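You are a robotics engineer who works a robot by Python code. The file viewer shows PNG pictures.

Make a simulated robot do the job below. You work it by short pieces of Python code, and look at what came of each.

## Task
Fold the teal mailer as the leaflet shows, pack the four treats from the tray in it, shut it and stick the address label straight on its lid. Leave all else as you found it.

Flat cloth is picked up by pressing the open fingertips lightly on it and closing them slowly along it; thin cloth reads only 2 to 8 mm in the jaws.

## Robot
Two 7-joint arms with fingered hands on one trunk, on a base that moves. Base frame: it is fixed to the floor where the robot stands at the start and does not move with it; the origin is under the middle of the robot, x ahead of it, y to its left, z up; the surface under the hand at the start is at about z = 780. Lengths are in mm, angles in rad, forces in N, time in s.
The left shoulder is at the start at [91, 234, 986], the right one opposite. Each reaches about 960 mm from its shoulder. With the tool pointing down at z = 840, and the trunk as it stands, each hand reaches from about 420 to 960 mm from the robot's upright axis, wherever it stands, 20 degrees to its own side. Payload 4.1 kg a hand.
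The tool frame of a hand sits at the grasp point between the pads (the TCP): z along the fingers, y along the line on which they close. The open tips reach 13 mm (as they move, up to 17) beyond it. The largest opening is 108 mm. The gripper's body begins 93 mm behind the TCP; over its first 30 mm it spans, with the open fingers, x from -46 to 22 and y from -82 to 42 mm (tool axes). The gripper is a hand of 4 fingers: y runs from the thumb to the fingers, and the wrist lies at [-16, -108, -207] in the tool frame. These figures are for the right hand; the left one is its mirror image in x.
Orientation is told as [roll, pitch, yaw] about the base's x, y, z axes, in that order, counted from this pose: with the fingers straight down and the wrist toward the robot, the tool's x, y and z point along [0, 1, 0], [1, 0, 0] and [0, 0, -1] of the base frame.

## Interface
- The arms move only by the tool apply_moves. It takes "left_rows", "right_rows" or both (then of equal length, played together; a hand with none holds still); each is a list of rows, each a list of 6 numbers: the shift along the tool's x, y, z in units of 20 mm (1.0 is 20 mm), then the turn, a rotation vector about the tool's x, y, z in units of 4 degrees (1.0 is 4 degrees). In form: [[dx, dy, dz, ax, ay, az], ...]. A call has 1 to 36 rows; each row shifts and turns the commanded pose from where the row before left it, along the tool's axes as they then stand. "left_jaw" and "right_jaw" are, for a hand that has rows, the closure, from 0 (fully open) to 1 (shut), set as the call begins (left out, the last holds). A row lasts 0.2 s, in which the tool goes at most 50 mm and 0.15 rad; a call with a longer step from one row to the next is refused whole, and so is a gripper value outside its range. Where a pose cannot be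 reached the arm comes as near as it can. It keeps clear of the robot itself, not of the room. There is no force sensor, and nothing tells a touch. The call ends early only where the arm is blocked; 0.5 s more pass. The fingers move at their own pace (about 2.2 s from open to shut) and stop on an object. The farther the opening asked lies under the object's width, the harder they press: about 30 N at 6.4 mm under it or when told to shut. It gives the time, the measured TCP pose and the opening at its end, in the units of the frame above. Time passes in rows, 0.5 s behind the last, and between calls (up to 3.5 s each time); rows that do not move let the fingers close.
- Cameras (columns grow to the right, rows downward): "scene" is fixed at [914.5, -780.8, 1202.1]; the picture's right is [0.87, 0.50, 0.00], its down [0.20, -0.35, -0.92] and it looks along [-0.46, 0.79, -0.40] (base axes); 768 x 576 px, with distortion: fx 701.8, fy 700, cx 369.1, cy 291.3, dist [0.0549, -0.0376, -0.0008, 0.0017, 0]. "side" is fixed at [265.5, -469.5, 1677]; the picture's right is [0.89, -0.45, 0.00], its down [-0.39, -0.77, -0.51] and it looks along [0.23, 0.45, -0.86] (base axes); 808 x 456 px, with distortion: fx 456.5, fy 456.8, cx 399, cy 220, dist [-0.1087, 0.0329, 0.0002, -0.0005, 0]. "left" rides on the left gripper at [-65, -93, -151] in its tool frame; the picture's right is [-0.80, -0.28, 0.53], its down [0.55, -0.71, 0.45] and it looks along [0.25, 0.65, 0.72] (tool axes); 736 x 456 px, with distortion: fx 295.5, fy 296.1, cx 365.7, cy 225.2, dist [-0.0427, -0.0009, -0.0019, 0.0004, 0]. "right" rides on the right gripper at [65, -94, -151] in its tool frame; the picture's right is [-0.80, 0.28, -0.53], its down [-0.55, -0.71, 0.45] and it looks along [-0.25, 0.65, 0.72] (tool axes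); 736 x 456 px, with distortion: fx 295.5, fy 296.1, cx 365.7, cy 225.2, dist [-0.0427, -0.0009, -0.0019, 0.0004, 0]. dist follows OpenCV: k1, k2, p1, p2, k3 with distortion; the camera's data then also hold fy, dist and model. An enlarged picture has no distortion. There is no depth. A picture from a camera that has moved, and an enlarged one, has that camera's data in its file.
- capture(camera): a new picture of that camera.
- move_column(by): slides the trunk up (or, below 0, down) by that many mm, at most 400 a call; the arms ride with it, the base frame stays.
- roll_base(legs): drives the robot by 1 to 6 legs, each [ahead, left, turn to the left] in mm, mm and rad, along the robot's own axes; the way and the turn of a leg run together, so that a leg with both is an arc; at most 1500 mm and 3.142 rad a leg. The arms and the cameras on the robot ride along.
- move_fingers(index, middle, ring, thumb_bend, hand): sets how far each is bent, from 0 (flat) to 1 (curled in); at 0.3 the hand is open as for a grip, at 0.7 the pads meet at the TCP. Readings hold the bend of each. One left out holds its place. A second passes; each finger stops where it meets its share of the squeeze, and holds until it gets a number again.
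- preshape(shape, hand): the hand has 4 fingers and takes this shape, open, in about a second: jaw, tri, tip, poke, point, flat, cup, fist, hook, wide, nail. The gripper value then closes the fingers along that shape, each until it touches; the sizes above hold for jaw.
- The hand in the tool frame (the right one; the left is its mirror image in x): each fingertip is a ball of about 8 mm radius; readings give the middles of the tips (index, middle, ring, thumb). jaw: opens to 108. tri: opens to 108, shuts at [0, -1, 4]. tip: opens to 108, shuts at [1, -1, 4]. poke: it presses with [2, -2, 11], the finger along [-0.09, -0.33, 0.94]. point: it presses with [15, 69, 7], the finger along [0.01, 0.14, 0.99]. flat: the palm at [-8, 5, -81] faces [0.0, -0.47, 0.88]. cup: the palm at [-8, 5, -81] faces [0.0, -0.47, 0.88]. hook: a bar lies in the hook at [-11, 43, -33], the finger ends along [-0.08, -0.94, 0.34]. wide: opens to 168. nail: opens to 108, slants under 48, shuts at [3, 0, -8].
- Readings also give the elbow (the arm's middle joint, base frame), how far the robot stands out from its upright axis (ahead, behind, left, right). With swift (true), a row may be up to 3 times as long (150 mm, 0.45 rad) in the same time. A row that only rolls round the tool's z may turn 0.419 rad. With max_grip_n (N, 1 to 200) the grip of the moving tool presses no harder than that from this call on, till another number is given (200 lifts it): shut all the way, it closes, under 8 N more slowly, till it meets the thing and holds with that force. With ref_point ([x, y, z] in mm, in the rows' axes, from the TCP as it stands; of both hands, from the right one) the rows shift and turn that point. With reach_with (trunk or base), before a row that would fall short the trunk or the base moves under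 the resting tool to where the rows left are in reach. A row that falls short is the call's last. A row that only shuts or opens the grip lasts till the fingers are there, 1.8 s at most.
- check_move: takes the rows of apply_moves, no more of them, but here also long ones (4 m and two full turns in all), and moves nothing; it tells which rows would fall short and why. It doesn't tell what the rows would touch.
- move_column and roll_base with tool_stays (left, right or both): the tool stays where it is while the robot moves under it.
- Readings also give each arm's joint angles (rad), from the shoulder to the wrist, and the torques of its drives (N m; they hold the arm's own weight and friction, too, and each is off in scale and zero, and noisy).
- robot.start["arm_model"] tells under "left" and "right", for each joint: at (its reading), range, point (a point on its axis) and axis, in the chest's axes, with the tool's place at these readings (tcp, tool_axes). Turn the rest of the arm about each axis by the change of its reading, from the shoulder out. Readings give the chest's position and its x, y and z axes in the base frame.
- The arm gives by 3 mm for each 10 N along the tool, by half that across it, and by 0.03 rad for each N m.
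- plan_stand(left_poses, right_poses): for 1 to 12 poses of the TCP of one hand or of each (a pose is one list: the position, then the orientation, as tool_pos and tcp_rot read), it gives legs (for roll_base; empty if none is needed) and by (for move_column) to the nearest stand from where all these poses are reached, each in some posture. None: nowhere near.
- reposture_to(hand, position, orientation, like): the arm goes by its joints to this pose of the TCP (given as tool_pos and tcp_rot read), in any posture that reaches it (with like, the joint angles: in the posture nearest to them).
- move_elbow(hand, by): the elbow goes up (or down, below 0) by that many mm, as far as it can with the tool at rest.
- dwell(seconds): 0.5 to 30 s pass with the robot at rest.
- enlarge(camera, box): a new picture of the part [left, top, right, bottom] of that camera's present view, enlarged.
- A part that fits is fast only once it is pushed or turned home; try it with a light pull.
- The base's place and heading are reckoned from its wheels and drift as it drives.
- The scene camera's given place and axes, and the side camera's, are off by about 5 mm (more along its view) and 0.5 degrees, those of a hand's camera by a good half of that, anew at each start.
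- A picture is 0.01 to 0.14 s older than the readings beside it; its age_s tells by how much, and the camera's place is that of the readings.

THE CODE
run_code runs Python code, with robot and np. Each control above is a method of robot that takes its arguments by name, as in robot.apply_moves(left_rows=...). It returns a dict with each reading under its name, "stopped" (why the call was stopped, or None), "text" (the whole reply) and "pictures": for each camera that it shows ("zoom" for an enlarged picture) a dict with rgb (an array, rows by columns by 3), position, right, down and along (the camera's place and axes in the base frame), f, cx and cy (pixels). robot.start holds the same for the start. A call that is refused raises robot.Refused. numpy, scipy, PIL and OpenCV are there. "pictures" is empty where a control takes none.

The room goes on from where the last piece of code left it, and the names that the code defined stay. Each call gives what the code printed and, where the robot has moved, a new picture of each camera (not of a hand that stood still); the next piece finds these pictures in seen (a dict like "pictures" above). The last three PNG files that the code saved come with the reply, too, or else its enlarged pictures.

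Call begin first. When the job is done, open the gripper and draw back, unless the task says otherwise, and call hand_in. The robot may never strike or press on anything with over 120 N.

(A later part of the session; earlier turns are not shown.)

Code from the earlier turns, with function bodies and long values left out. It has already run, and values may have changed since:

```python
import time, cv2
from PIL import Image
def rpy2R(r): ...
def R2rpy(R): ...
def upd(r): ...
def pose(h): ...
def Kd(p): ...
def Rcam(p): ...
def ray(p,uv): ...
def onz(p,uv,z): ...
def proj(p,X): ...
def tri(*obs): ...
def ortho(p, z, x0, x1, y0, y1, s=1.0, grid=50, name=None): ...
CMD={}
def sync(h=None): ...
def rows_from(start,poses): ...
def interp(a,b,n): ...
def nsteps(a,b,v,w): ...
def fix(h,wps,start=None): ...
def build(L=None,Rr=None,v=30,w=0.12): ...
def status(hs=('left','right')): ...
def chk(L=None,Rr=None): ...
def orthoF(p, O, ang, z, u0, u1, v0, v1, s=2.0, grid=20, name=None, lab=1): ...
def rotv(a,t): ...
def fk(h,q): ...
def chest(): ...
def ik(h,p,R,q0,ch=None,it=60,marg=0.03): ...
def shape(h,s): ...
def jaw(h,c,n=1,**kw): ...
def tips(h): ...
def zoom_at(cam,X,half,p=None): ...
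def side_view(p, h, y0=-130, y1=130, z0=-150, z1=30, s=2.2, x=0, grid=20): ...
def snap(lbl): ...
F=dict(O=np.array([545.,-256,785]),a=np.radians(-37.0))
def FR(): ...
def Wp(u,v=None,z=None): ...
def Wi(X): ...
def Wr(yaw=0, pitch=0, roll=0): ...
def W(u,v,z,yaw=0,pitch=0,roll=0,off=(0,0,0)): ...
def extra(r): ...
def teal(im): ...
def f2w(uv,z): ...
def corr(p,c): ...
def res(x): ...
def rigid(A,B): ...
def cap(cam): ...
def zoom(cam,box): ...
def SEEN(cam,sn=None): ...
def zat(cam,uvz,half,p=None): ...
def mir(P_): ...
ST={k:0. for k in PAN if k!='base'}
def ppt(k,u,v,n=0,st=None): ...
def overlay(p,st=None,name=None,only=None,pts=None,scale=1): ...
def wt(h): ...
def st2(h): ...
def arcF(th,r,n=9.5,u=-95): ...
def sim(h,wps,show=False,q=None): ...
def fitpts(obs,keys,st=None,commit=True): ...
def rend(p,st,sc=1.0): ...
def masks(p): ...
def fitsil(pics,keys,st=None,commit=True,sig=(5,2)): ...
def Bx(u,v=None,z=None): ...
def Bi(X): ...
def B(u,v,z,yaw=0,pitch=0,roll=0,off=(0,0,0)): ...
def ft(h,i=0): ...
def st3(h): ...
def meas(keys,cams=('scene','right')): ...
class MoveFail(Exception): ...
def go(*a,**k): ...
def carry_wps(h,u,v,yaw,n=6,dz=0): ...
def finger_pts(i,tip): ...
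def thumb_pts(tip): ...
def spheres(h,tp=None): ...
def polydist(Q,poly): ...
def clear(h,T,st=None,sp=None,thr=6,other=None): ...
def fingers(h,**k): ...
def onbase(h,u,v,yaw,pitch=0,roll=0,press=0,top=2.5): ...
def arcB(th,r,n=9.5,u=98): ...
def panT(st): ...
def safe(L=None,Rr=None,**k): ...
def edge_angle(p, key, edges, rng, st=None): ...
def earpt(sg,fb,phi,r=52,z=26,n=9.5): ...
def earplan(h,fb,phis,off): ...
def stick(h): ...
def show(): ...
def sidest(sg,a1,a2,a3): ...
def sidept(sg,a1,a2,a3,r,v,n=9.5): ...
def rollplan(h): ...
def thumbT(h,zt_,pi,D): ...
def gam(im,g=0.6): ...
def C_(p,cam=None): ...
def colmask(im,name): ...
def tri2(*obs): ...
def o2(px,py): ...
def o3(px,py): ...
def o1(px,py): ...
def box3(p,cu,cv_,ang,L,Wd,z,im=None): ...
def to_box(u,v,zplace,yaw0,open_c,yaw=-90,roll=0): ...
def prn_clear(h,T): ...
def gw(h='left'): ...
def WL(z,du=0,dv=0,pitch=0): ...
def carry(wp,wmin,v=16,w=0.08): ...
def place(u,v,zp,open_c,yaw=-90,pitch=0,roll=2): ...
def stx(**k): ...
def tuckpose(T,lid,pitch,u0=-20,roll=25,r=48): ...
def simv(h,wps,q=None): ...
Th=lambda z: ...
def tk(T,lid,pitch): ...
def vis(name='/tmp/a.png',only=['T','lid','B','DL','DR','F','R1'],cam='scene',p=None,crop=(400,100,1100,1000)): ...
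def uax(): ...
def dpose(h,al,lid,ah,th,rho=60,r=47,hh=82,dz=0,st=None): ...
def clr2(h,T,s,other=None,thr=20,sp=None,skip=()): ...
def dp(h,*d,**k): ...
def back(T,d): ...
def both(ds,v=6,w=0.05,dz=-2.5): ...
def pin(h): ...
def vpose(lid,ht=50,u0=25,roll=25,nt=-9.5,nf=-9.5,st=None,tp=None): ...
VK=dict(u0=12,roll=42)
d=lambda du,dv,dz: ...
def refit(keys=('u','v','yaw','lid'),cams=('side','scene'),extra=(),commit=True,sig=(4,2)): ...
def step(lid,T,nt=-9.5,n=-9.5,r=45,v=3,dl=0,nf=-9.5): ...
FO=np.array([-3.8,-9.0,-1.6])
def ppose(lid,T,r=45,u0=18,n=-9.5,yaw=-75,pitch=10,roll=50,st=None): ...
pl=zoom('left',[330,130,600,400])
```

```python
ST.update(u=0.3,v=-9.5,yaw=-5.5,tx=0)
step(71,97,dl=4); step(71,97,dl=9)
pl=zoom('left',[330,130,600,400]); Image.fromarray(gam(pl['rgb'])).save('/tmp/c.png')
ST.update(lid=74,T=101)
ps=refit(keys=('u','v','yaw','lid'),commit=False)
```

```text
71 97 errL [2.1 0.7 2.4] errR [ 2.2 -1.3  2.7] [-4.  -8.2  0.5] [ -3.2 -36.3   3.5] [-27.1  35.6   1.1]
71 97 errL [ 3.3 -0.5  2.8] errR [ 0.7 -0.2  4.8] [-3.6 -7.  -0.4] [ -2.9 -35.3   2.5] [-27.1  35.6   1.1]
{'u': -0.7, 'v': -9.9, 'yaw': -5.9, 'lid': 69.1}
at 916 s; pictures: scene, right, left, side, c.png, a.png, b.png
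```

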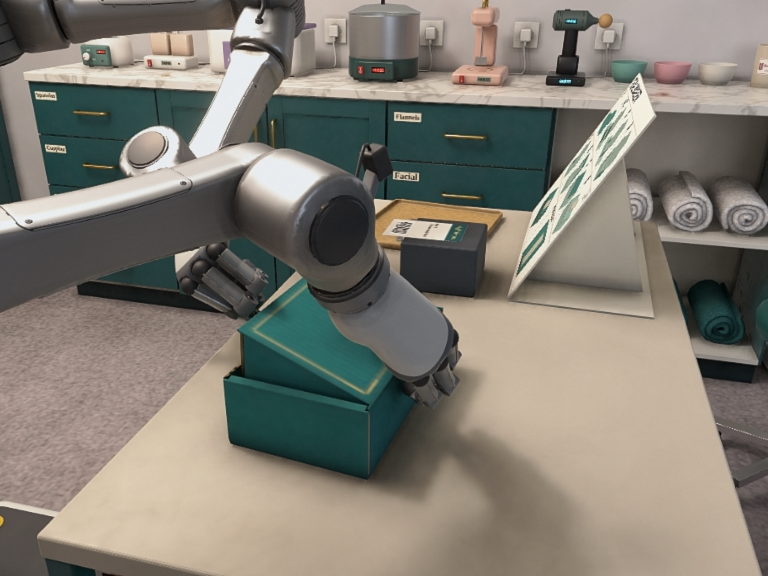

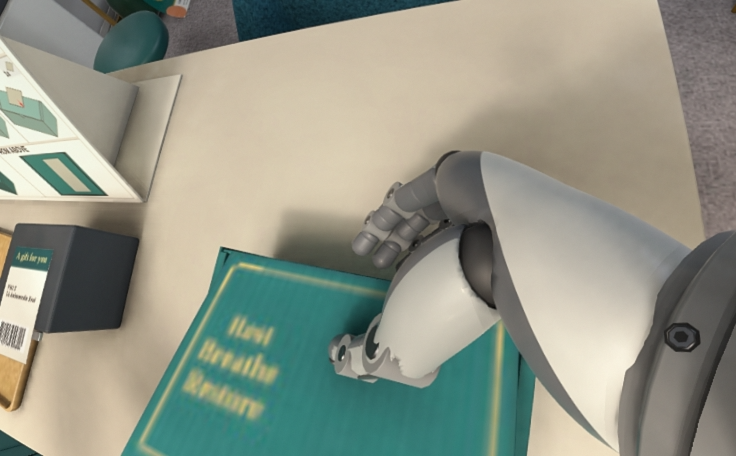

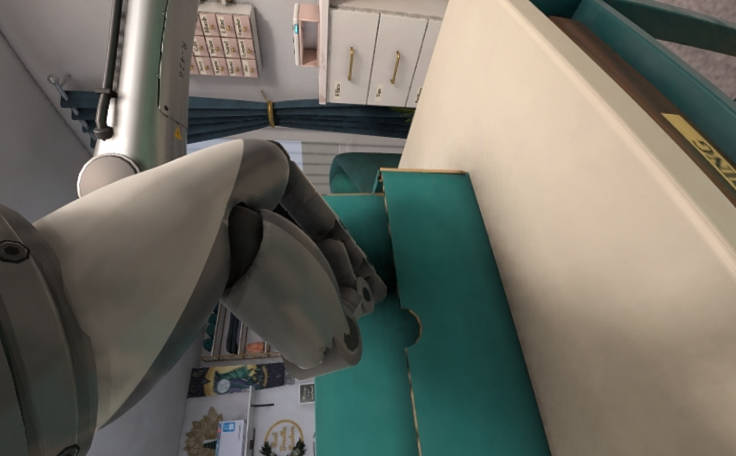

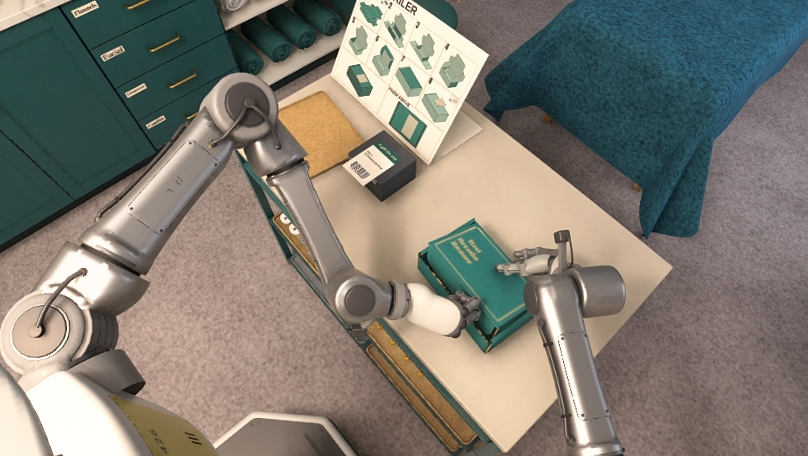

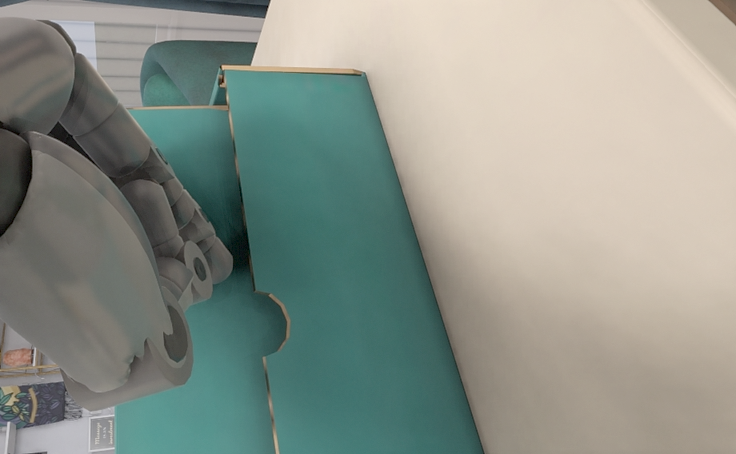

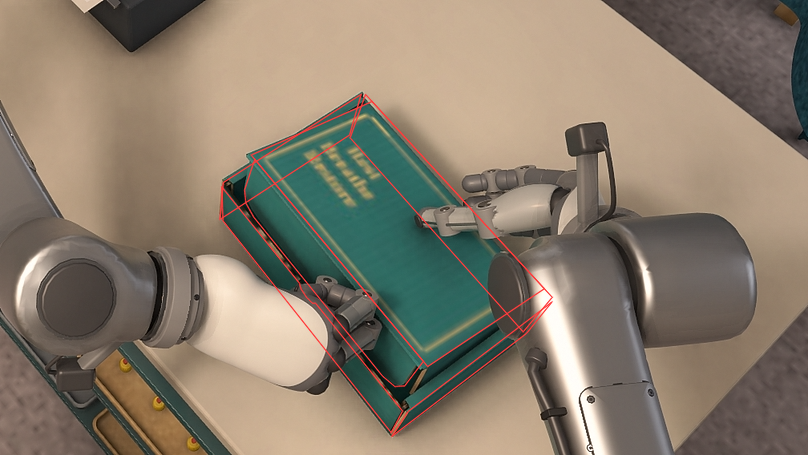

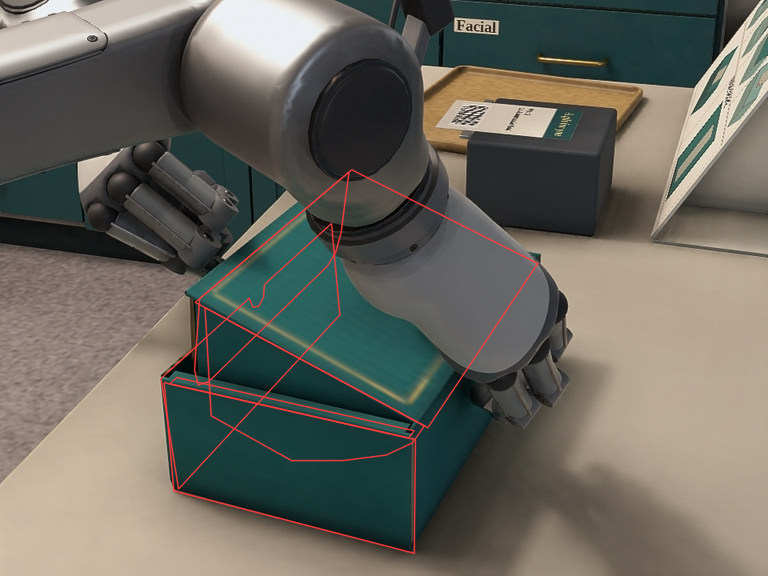

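```python
ST.update(u=0,v=-10,yaw=-5.7,tx=0,lid=71,T=96)
p,R=CMD['left']; d=lambda du,dv,dz:(Wp(*(Wi(p)+[du,dv,dz])),R)
go(L=[d(-1,-12,2),d(-2,-28,15)],v=4); go(L=[d(-2,-25,60)],v=12); upd(robot.dwell(seconds=0.5)); FO=ft('left'); print(FO)
def lp(u,v,z,roll=28): return B(u,v,z,-75,15,roll,off=FO)
print(clr2('left',lp(-5,-42,80),stx(lid=93),sp=spheres('left'),other=(CMD['right'],spheres('right')),thr=30))
safe(L=[lp(-5,-42,145)],v=12)
ps=refit(keys=('u','v','yaw','lid'),commit=False); st3('right')
```

```text
[-3.   0.8  3.6]
idxT/lid:-3 idxD/lid:2 idxM/lid:9 idxT/T:13 idxD/T:14 idxM/T:16 idxT/F:26
{'u': -0.5, 'v': -9.3, 'yaw': -6.0, 'lid': 72.0}
right tcp [14.1 62.7 82. ] err [ 2.1 -0.3  2.4] tips [[5.3, 93.9, 65.9], [18.9, 87.4, 55.7], [33.3, 83.4, 47.3], [14.7, 30.5, 97.1]] w 53.2 q [ 1.15  0.68 -1.04  1.5   1.4  -1.02  1.48]
at 922 s; pictures: scene, left, side, a.png, b.png
```

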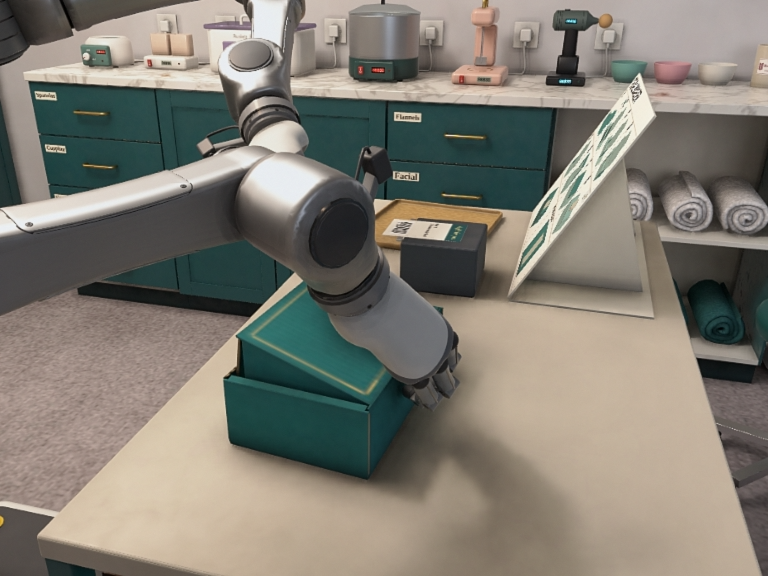

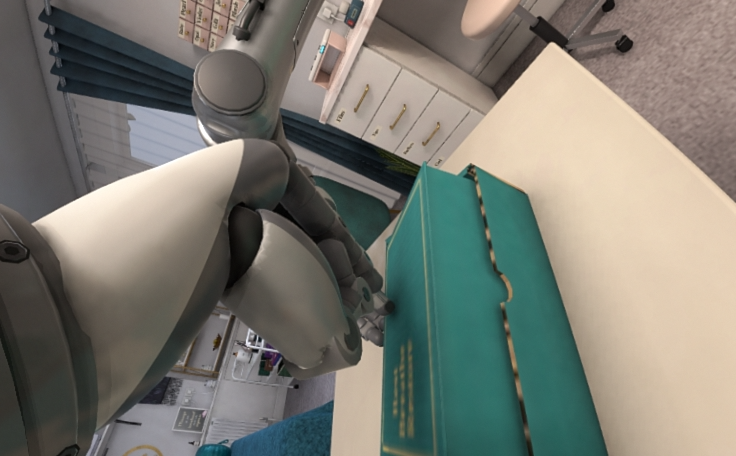

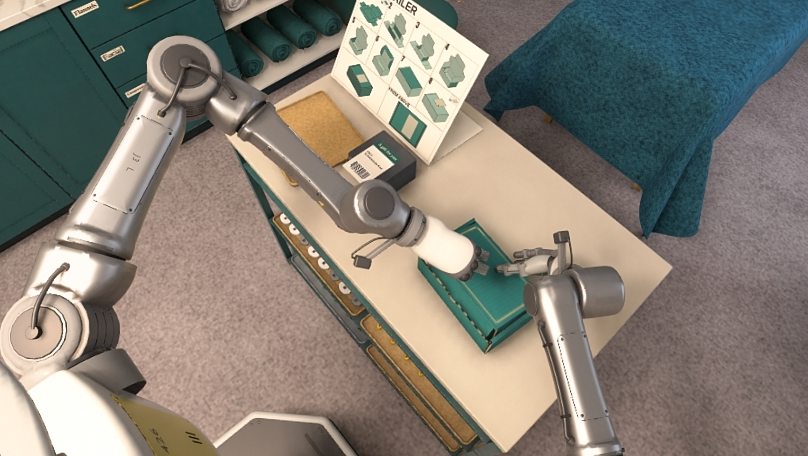

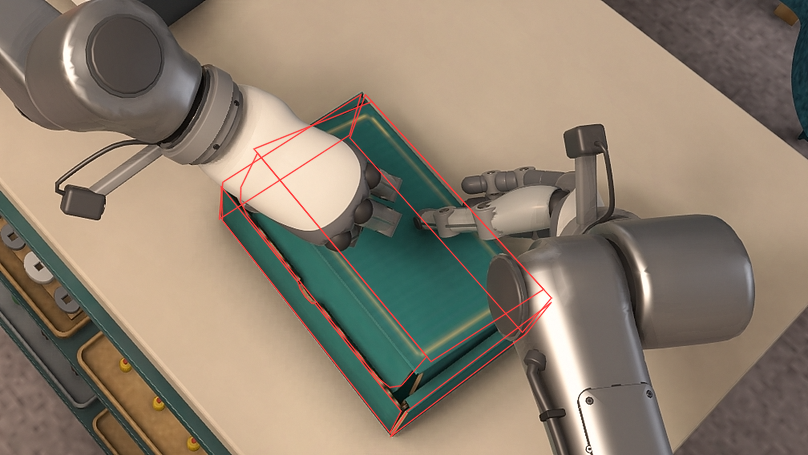

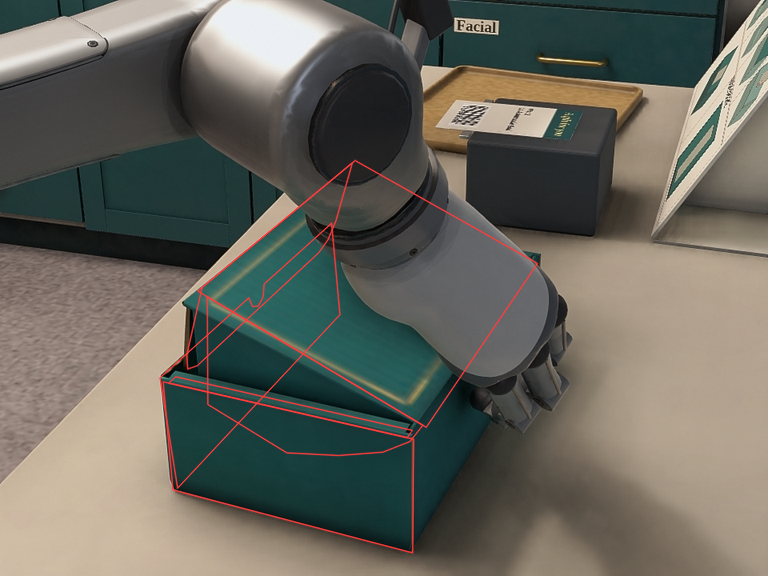

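```python
for z,v in ((122,-40),(110,-42),(100,-43),(92,-44),(86,-44)):
    go(L=[lp(-5,v,z)],v=4); print(z,np.round(Wi(pose('left')[0])-Wi(CMD['left'][0]),1),np.round(Bi(wt('left')[0]),1),np.round(ft('left'),1))
p,R=CMD['right']; d=lambda du,dv,dz:(Wp(*(Wi(p)+[du,dv,dz])),R)
go(Rr=[d(5,15,10),d(20,25,60)],v=10); safe(Rr=[W(260,0,200,-5,0,45)],v=25)
ST.update(lid=90,T=88)
pz=zat('scene',(60,-20,60),110); Image.fromarray(gam(pz['rgb'])).save('/tmp/a.png')
pz=zoom('left',[330,100,660,400]); Image.fromarray(gam(pz['rgb'])).save('/tmp/b.png')
```

```text
122 [2.9 1.7 0.2] [ -2.3 -38.  122.2] [-3.   0.8  3.6]
110 [1.6 0.7 0.9] [ -4.  -42.  111.3] [-3.3  0.2  2.7]
100 [2.3 1.  0.2] [ -2.5 -40.6  99.9] [-2.3  1.3  4.5]
92 [2.8 1.4 1.6] [ -2.  -41.2  93.3] [-2.3  1.3  4.5]
86 [2.5 1.8 0.6] [ -2.6 -41.1  87.5] [-1.9  1.3  3.3]
at 933 s; pictures: scene, right, left, side, a.png, b.png
```

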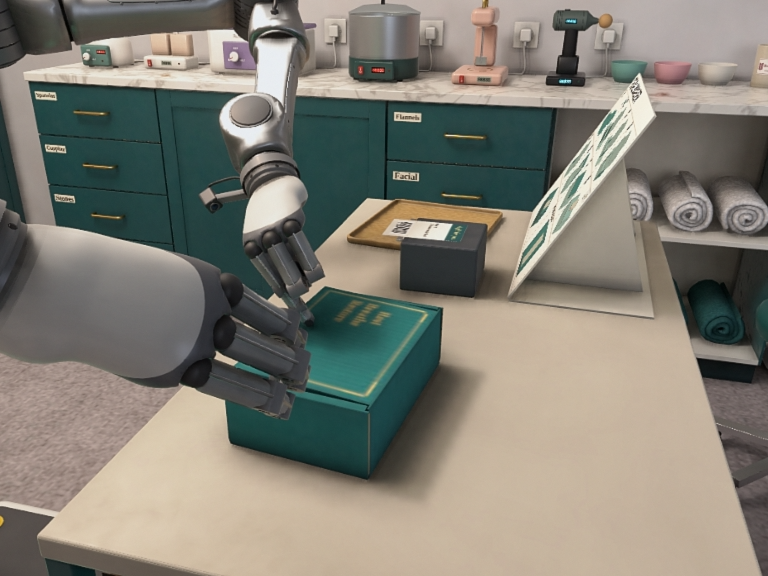

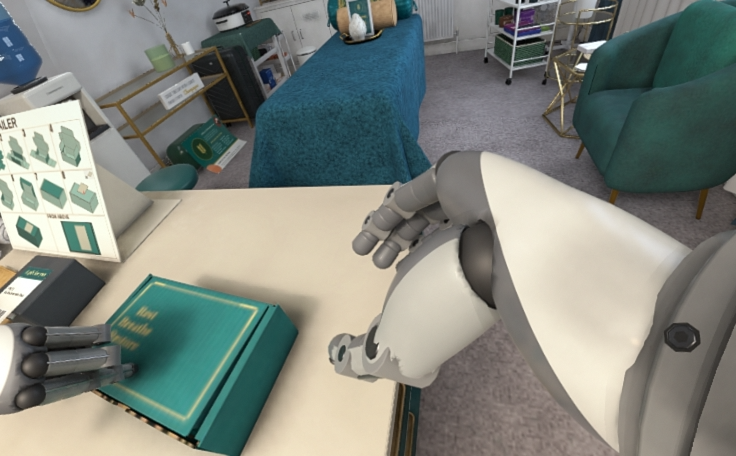

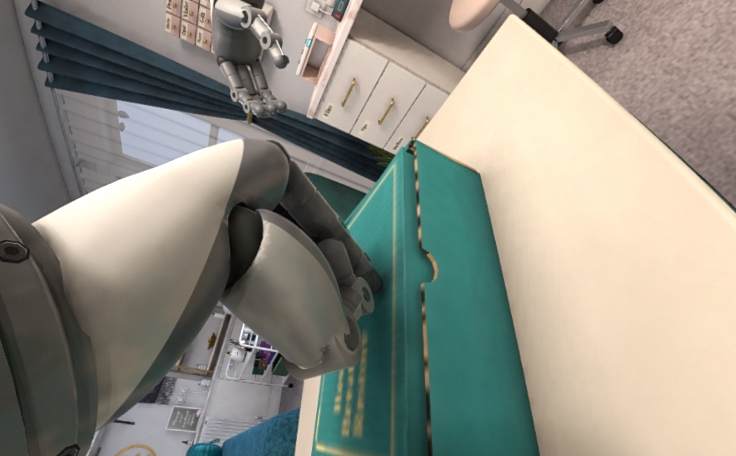

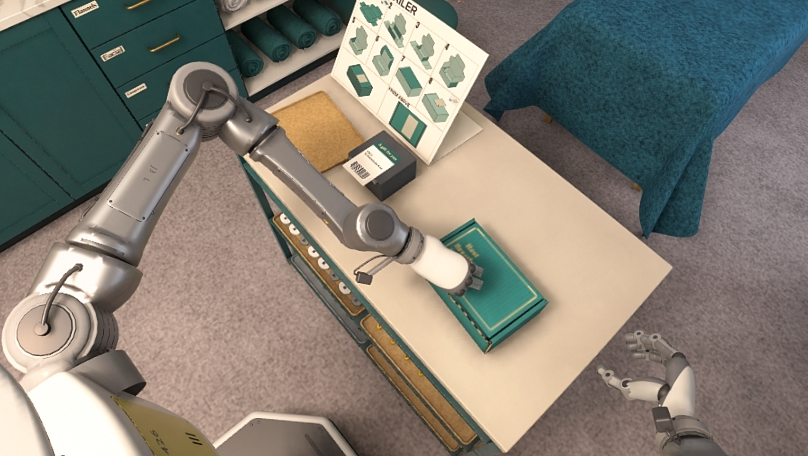

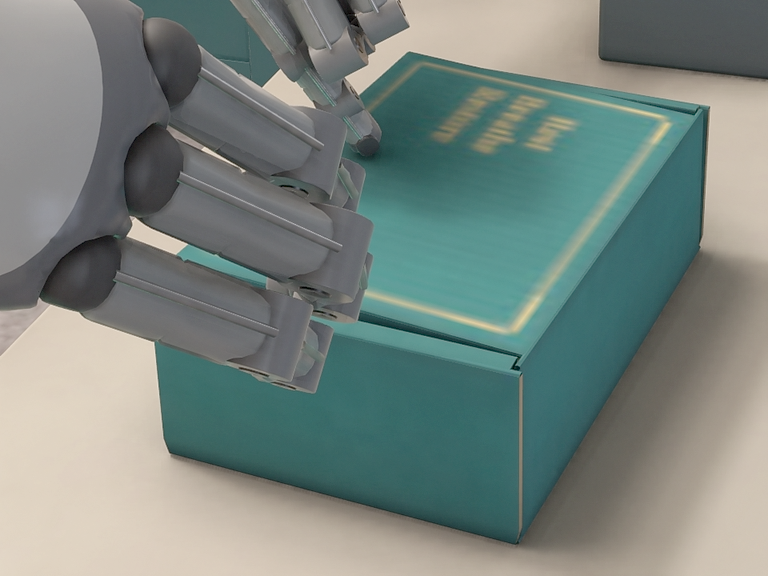

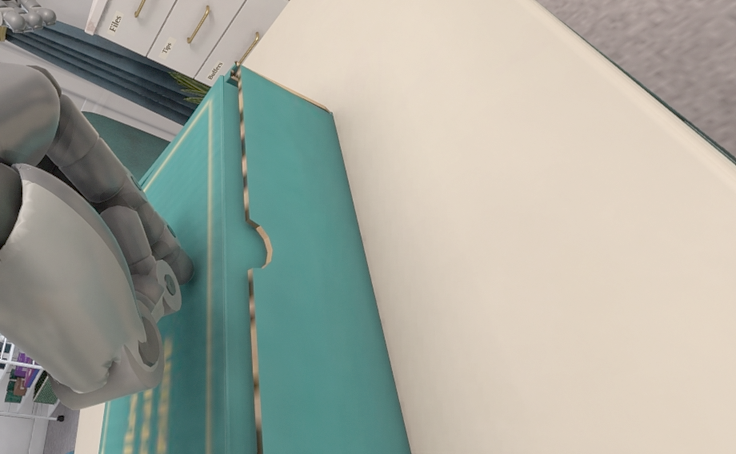

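```python
safe(Rr=[W(300,-130,170,20,5,20)],v=25)
for z,v in ((82,-44),(79,-44)):
    go(L=[lp(-5,v,z)],v=3); print(z,np.round(Wi(pose('left')[0])-Wi(CMD['left'][0]),1),np.round(Bi(wt('left')[0]),1),np.round(ft('left'),1))
pz=zat('scene',(60,-20,60),100); Image.fromarray(gam(pz['rgb'])).save('/tmp/a.png')
pz=zoom('left',[330,100,660,400]); Image.fromarray(gam(pz['rgb'])).save('/tmp/b.png')
```

```text
82 [4.  1.6 0.8] [ -2.1 -41.7  84.1] [-1.8  0.4  2.6]
79 [4.4 0.1 0.7] [ -1.6 -43.   81. ] [-1.8  0.4  2.6]
at 936 s; pictures: scene, right, left, side, a.png, b.png
```

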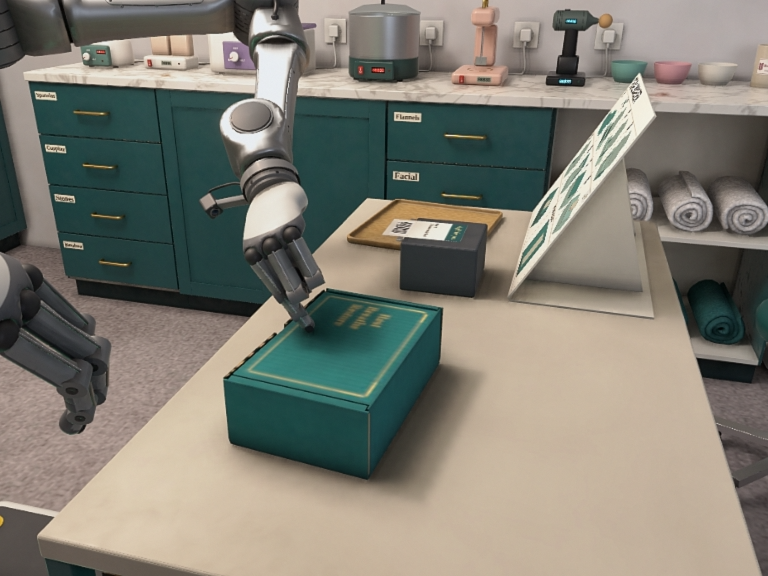

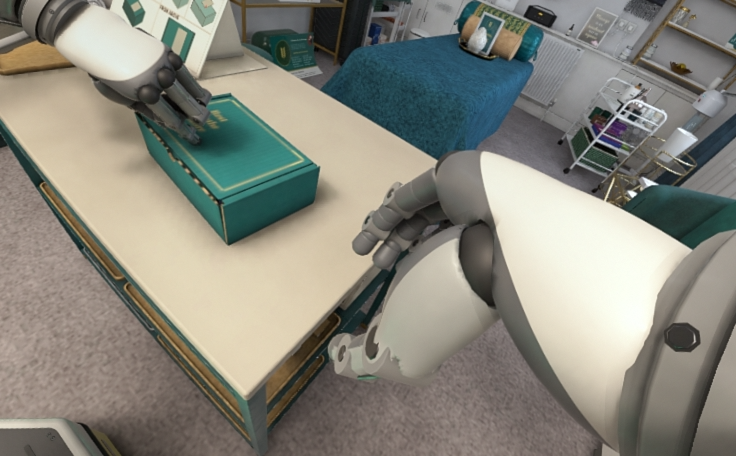

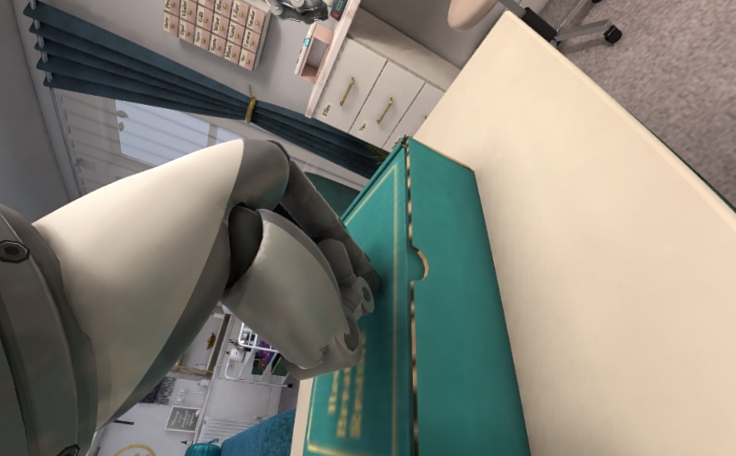

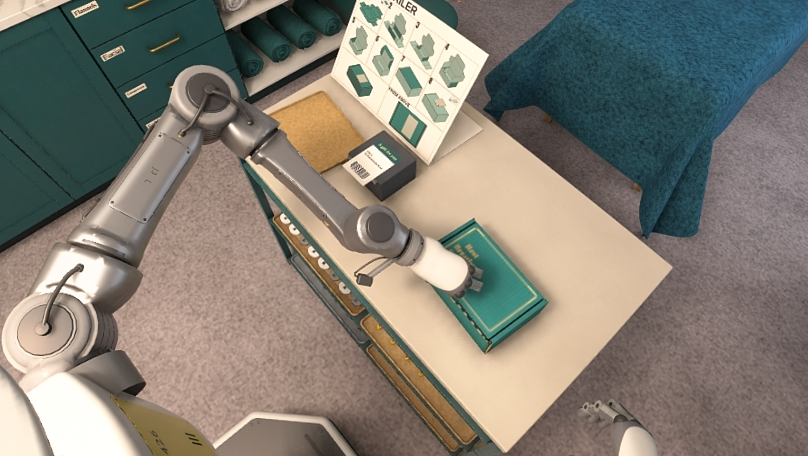

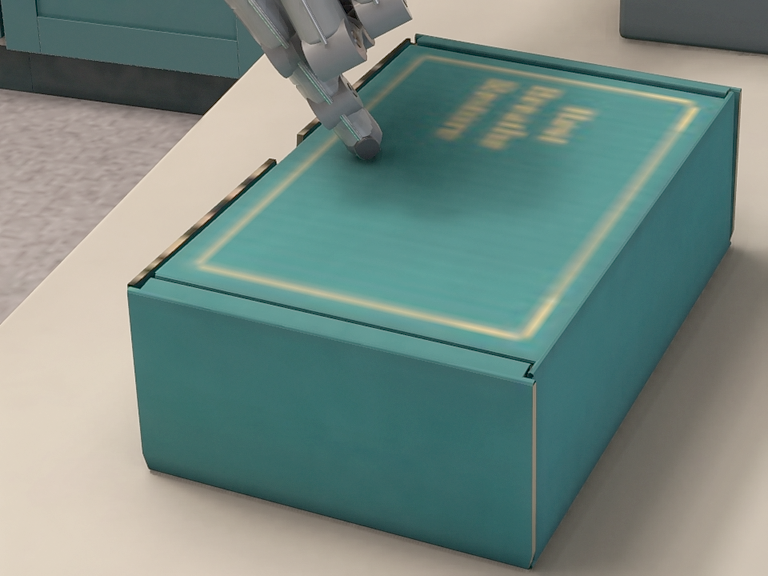

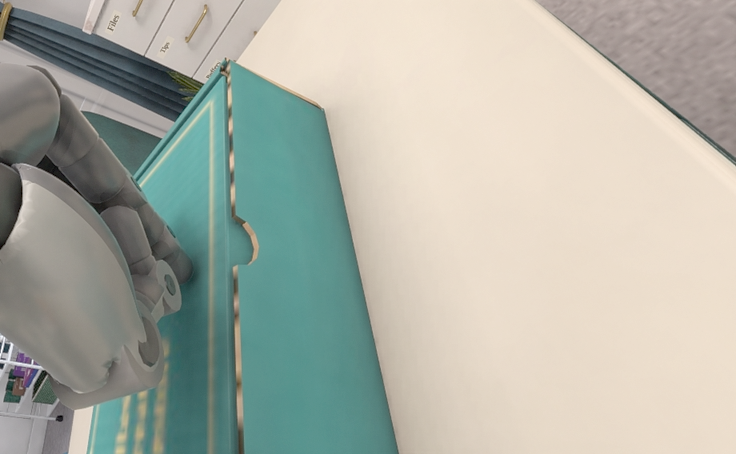

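```python
go(L=[lp(-5,-44,77.5)],v=2); print(np.round(Wi(pose('left')[0])-Wi(CMD['left'][0]),1),np.round(Bi(wt('left')[0]),1))
pz=zat('scene',(60,-20,60),100); Image.fromarray(gam(pz['rgb'])).save('/tmp/a.png')
go(L=[lp(-5,-44,90)],v=2); go(L=[lp(-5,-50,130)],v=10)
pz=zat('scene',(60,-20,60),100); Image.fromarray(gam(pz['rgb'])).save('/tmp/b.png')
upd(robot.dwell(seconds=15))
pz=zat('scene',(60,-20,60),100); Image.fromarray(gam(pz['rgb'])).save('/tmp/c.png')
```

```text
[3.3 1.8 1.5] [ -2.8 -41.4  80.3]
at 955 s; pictures: scene, left, side, a.png, b.png, c.png
```

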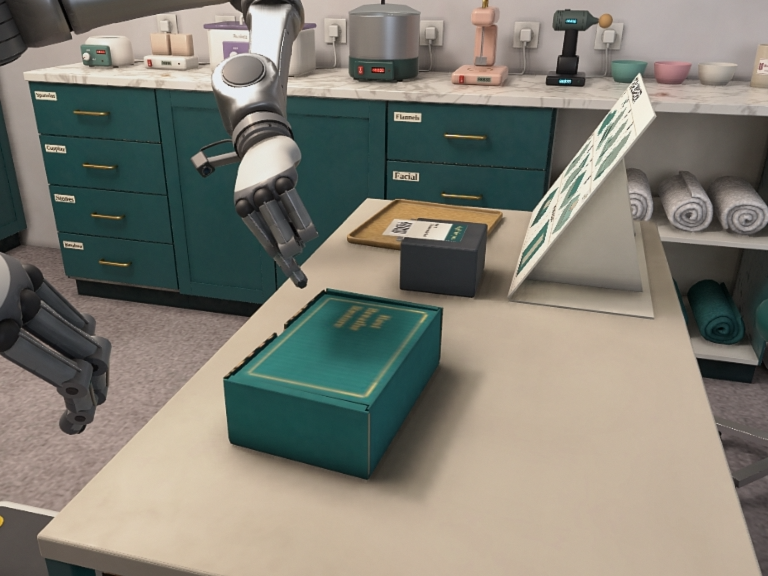

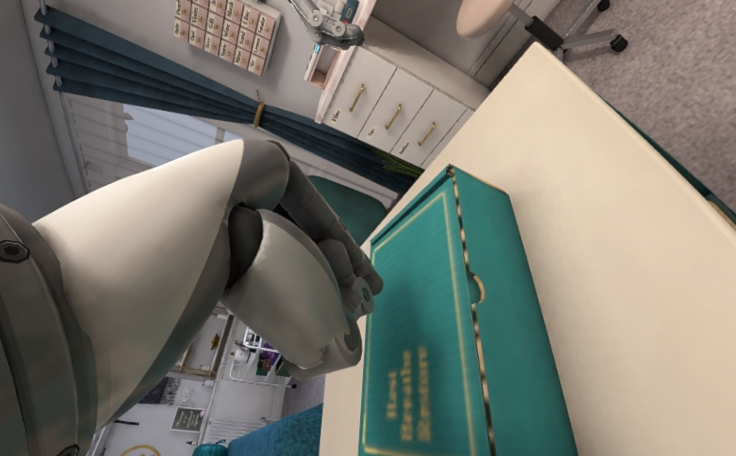

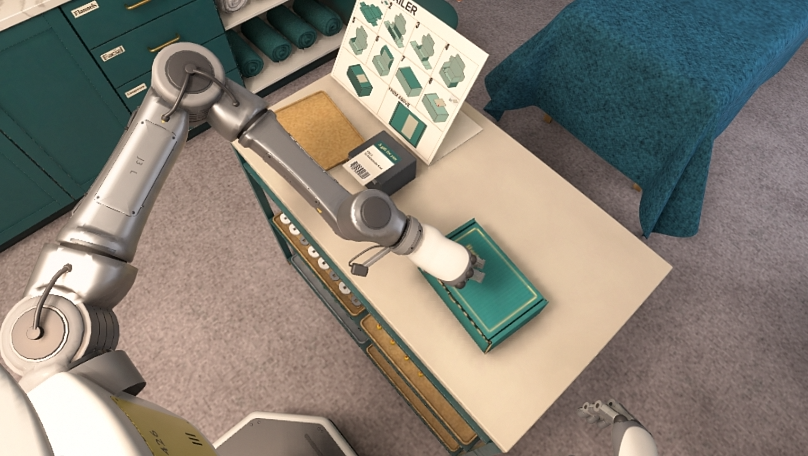

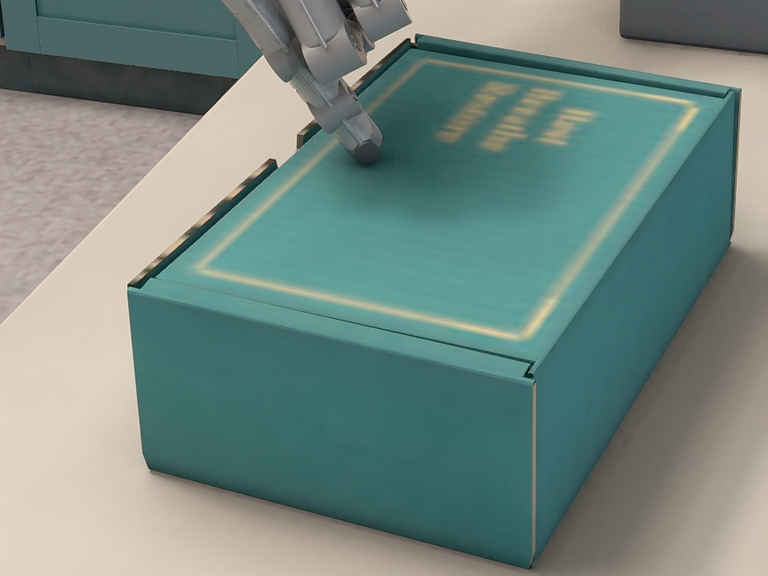

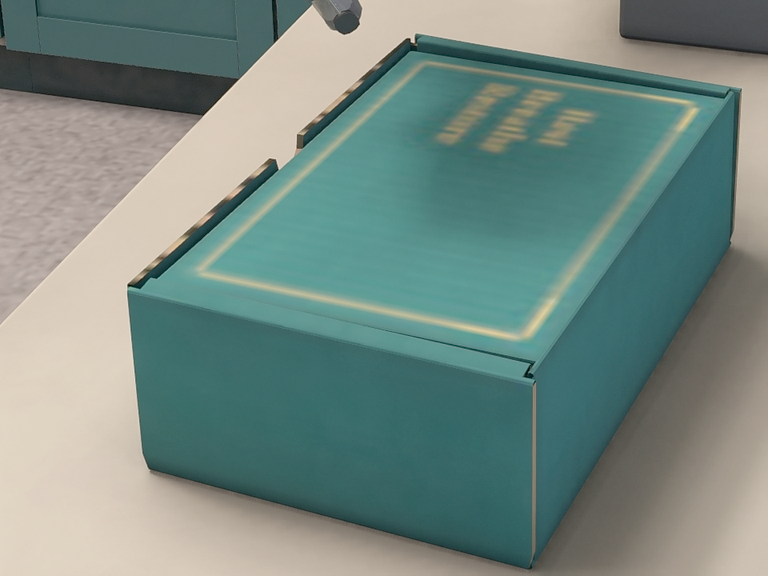

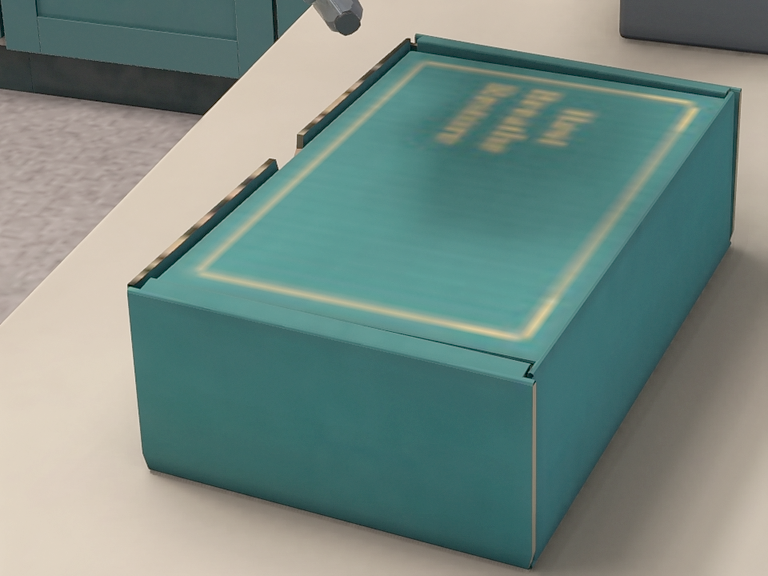

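```python
shape('left','tri')
wp=[W(-120,-60,200,-50,10,0),W(-260,-20,200,0,15,-45),W(-300,20,190,30,15,-45)]
simv('left',wp); safe(L=wp,v=25,w=0.1,lj=0.5)
p=cap('left'); Image.fromarray(p['rgb']).save('/tmp/a.png')
pz=zoom('side',[330,60,470,175]); Image.fromarray(pz['rgb']).save('/tmp/b.png')
```

```text
[-120.  -60.  200.] err 0.1 margin 0.24 j3 [ 2.06  1.15 -2.33  2.08  0.6  -0.07  1.34] [[-453.0, -346.0, 552.0], [-401.0, -273.0, 489.0], [-240.0, -139.0, 385.0]]
   [-260.  -20.  200.] err 0.0 margin 0.30 j3 [ 1.02  1.49 -1.31  1.99  0.5  -0.07  1.87] [[-586.0, -448.0, 370.0], [-544.0, -354.0, 330.0], [-418.0, -159.0, 302.0]]
   [-300.   20.  190.] err 0.1 margin 0.46 j4 [ 0.7   1.32 -0.9   2.06  0.23 -0.74  2.16] [[-580.0, -444.0, 287.0], [-522.0, -352.0, 265.0], [-367.0, -180.0, 292.0]]
at 962 s; pictures: scene, left, side, a.png, b.png
```

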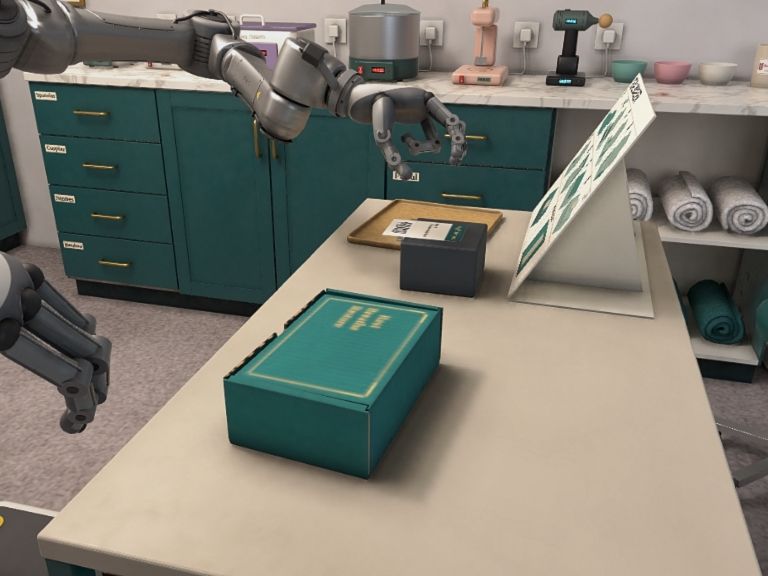

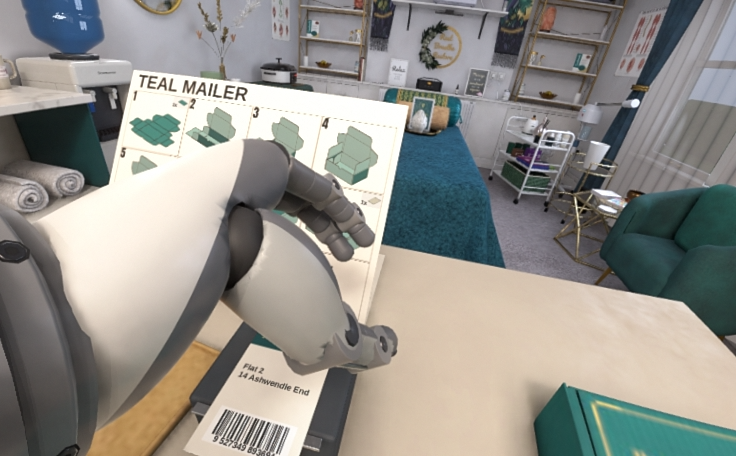

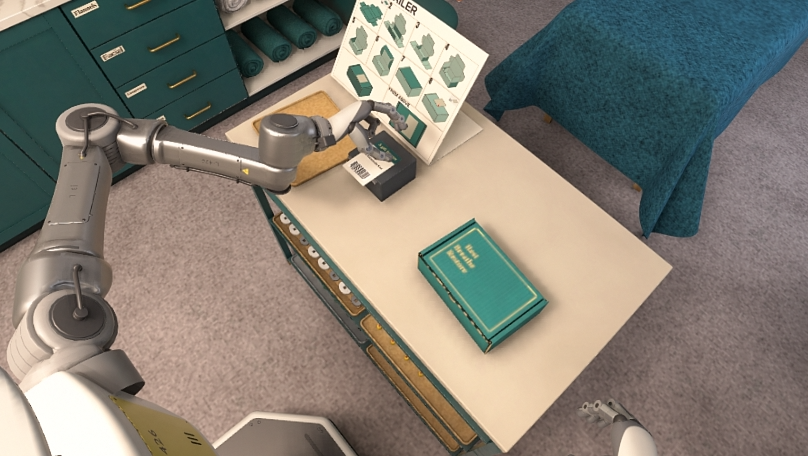

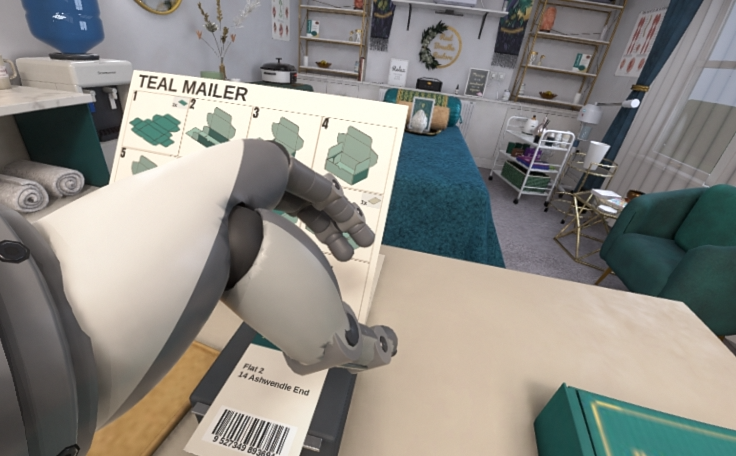

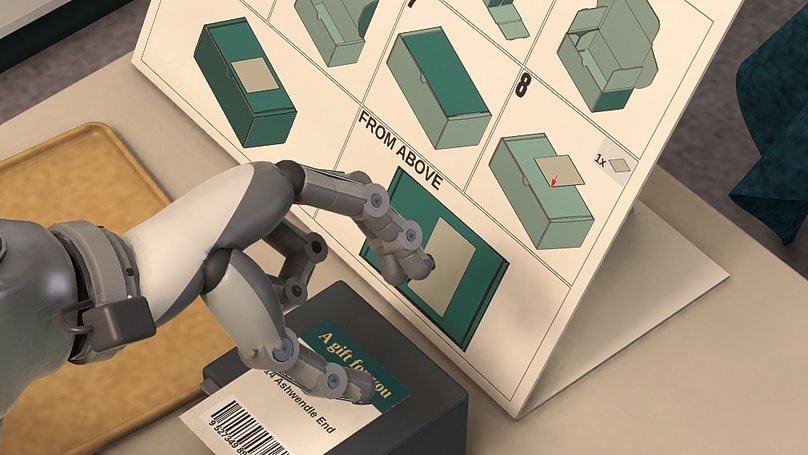

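```python
wp=[W(-400,-30,190,40,15,-40),W(-500,-20,150,45,15,-35)]
simv('left',wp); safe(L=wp,v=25,w=0.1)
p=cap('left'); Image.fromarray(p['rgb']).save('/tmp/a.png')
pz=zoom('side',[375,95,445,155]); Image.fromarray(pz['rgb']).save('/tmp/b.png')
```

```text
[-400.  -30.  190.] err 0.0 margin 0.36 j4 [ 0.6   1.58 -0.91  2.15  0.19 -0.79  2.33] [[-608.0, -511.0, 351.0], [-563.0, -417.0, 315.0], [-420.0, -233.0, 305.0]]
   [-500.  -20.  150.] err 0.0 margin 0.40 j4 [ 0.55  1.61 -0.94  1.96  0.19 -0.69  2.31] [[-611.0, -524.0, 355.0], [-590.0, -425.0, 310.0], [-490.0, -217.0, 277.0]]
at 964 s; pictures: scene, left, side, a.png, b.png
```

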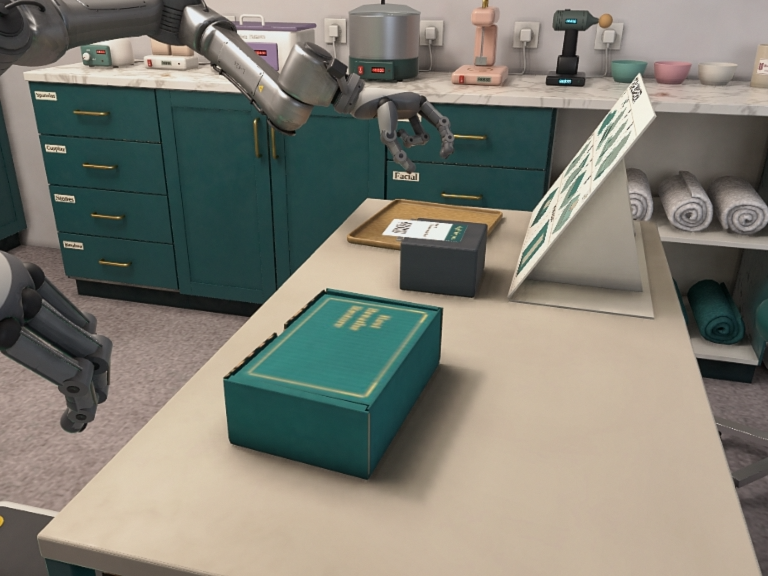

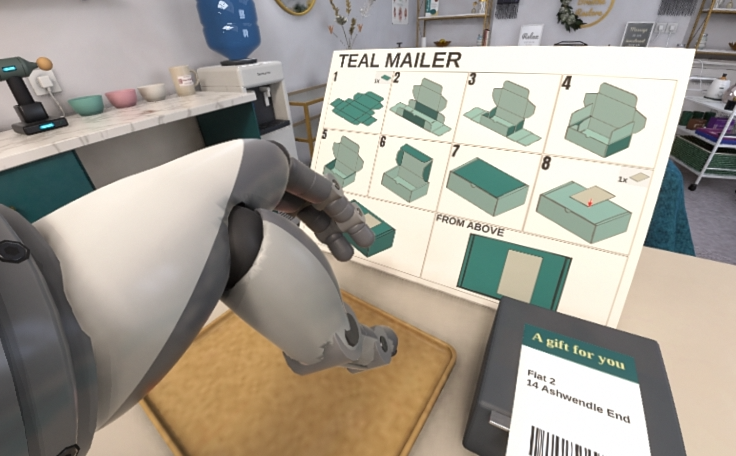

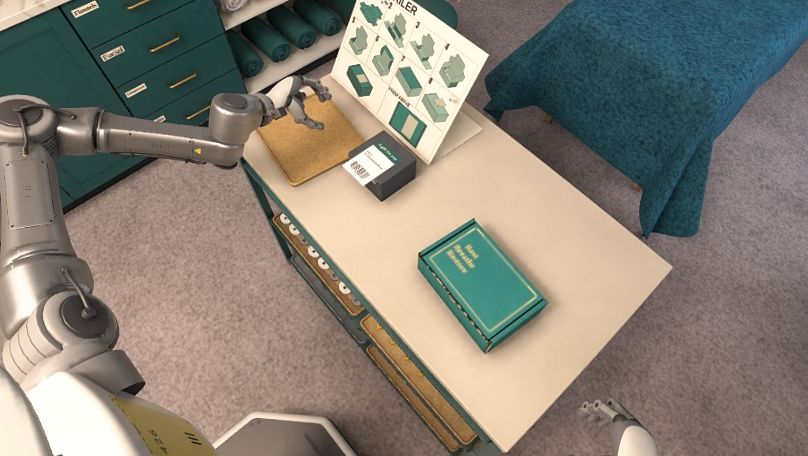

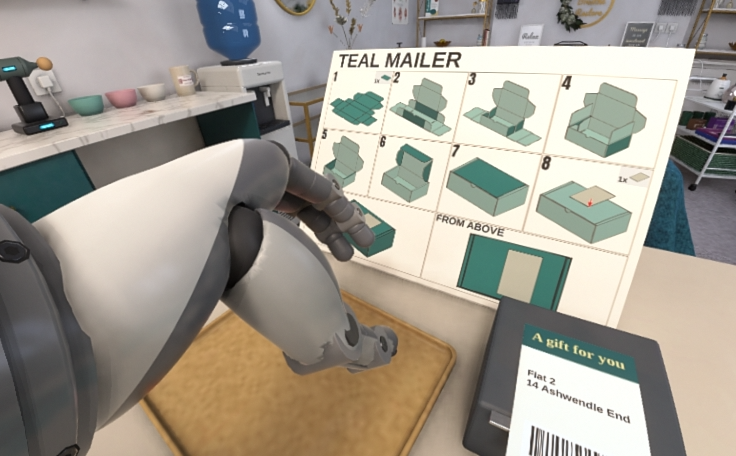

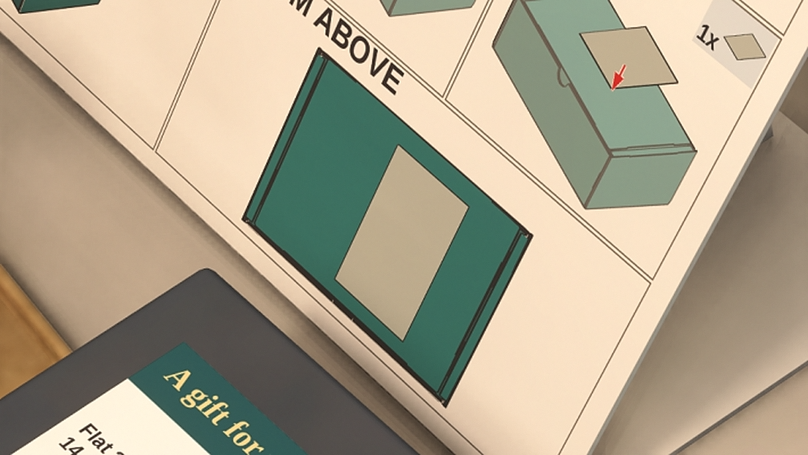

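```python
src=np.float32([(319,47),(533,235),(446,407),(242,221)]); dst=np.float32([(-114.5,72.5),(114.5,72.5),(114.5,-72.5),(-114.5,-72.5)])
Hm=cv2.getPerspectiveTransform(src,dst)
q=cv2.perspectiveTransform(np.float32([[(399,145),(469,206),(404,342),(335,278),(333,302),(355,321)]]),Hm)[0]; print(np.round(q,1), q[:4].mean(0))
M=np.array([[3,0,400],[0,-3,270],[0,0,1.]])
im=cv2.warpPerspective(pz['rgb'],M@Hm,(800,540),flags=cv2.INTER_CUBIC); Image.fromarray(im).save('/tmp/a.png')
pz2=zoom('left',[500,150,660,250]); Image.fromarray(pz2['rgb']).save('/tmp/b.png')
ps=zat('side',(0,-10,72),130); orthoF(ps,Wp(ST['u'],ST['v'],0),F['a']+np.radians(ST['yaw']),781+73,-130,130,-90,90,3,name='/tmp/c.png');
```

```text
[[-17.4  56.6]
 [ 57.2  57. ]
 [ 58.4 -56.5]
 [-18.8 -55.7]
 [-11.5 -71.3]
 [ 12.8 -70.7]] [19.841799    0.37264633]
at 964 s; pictures: a.png, b.png, c.png
```

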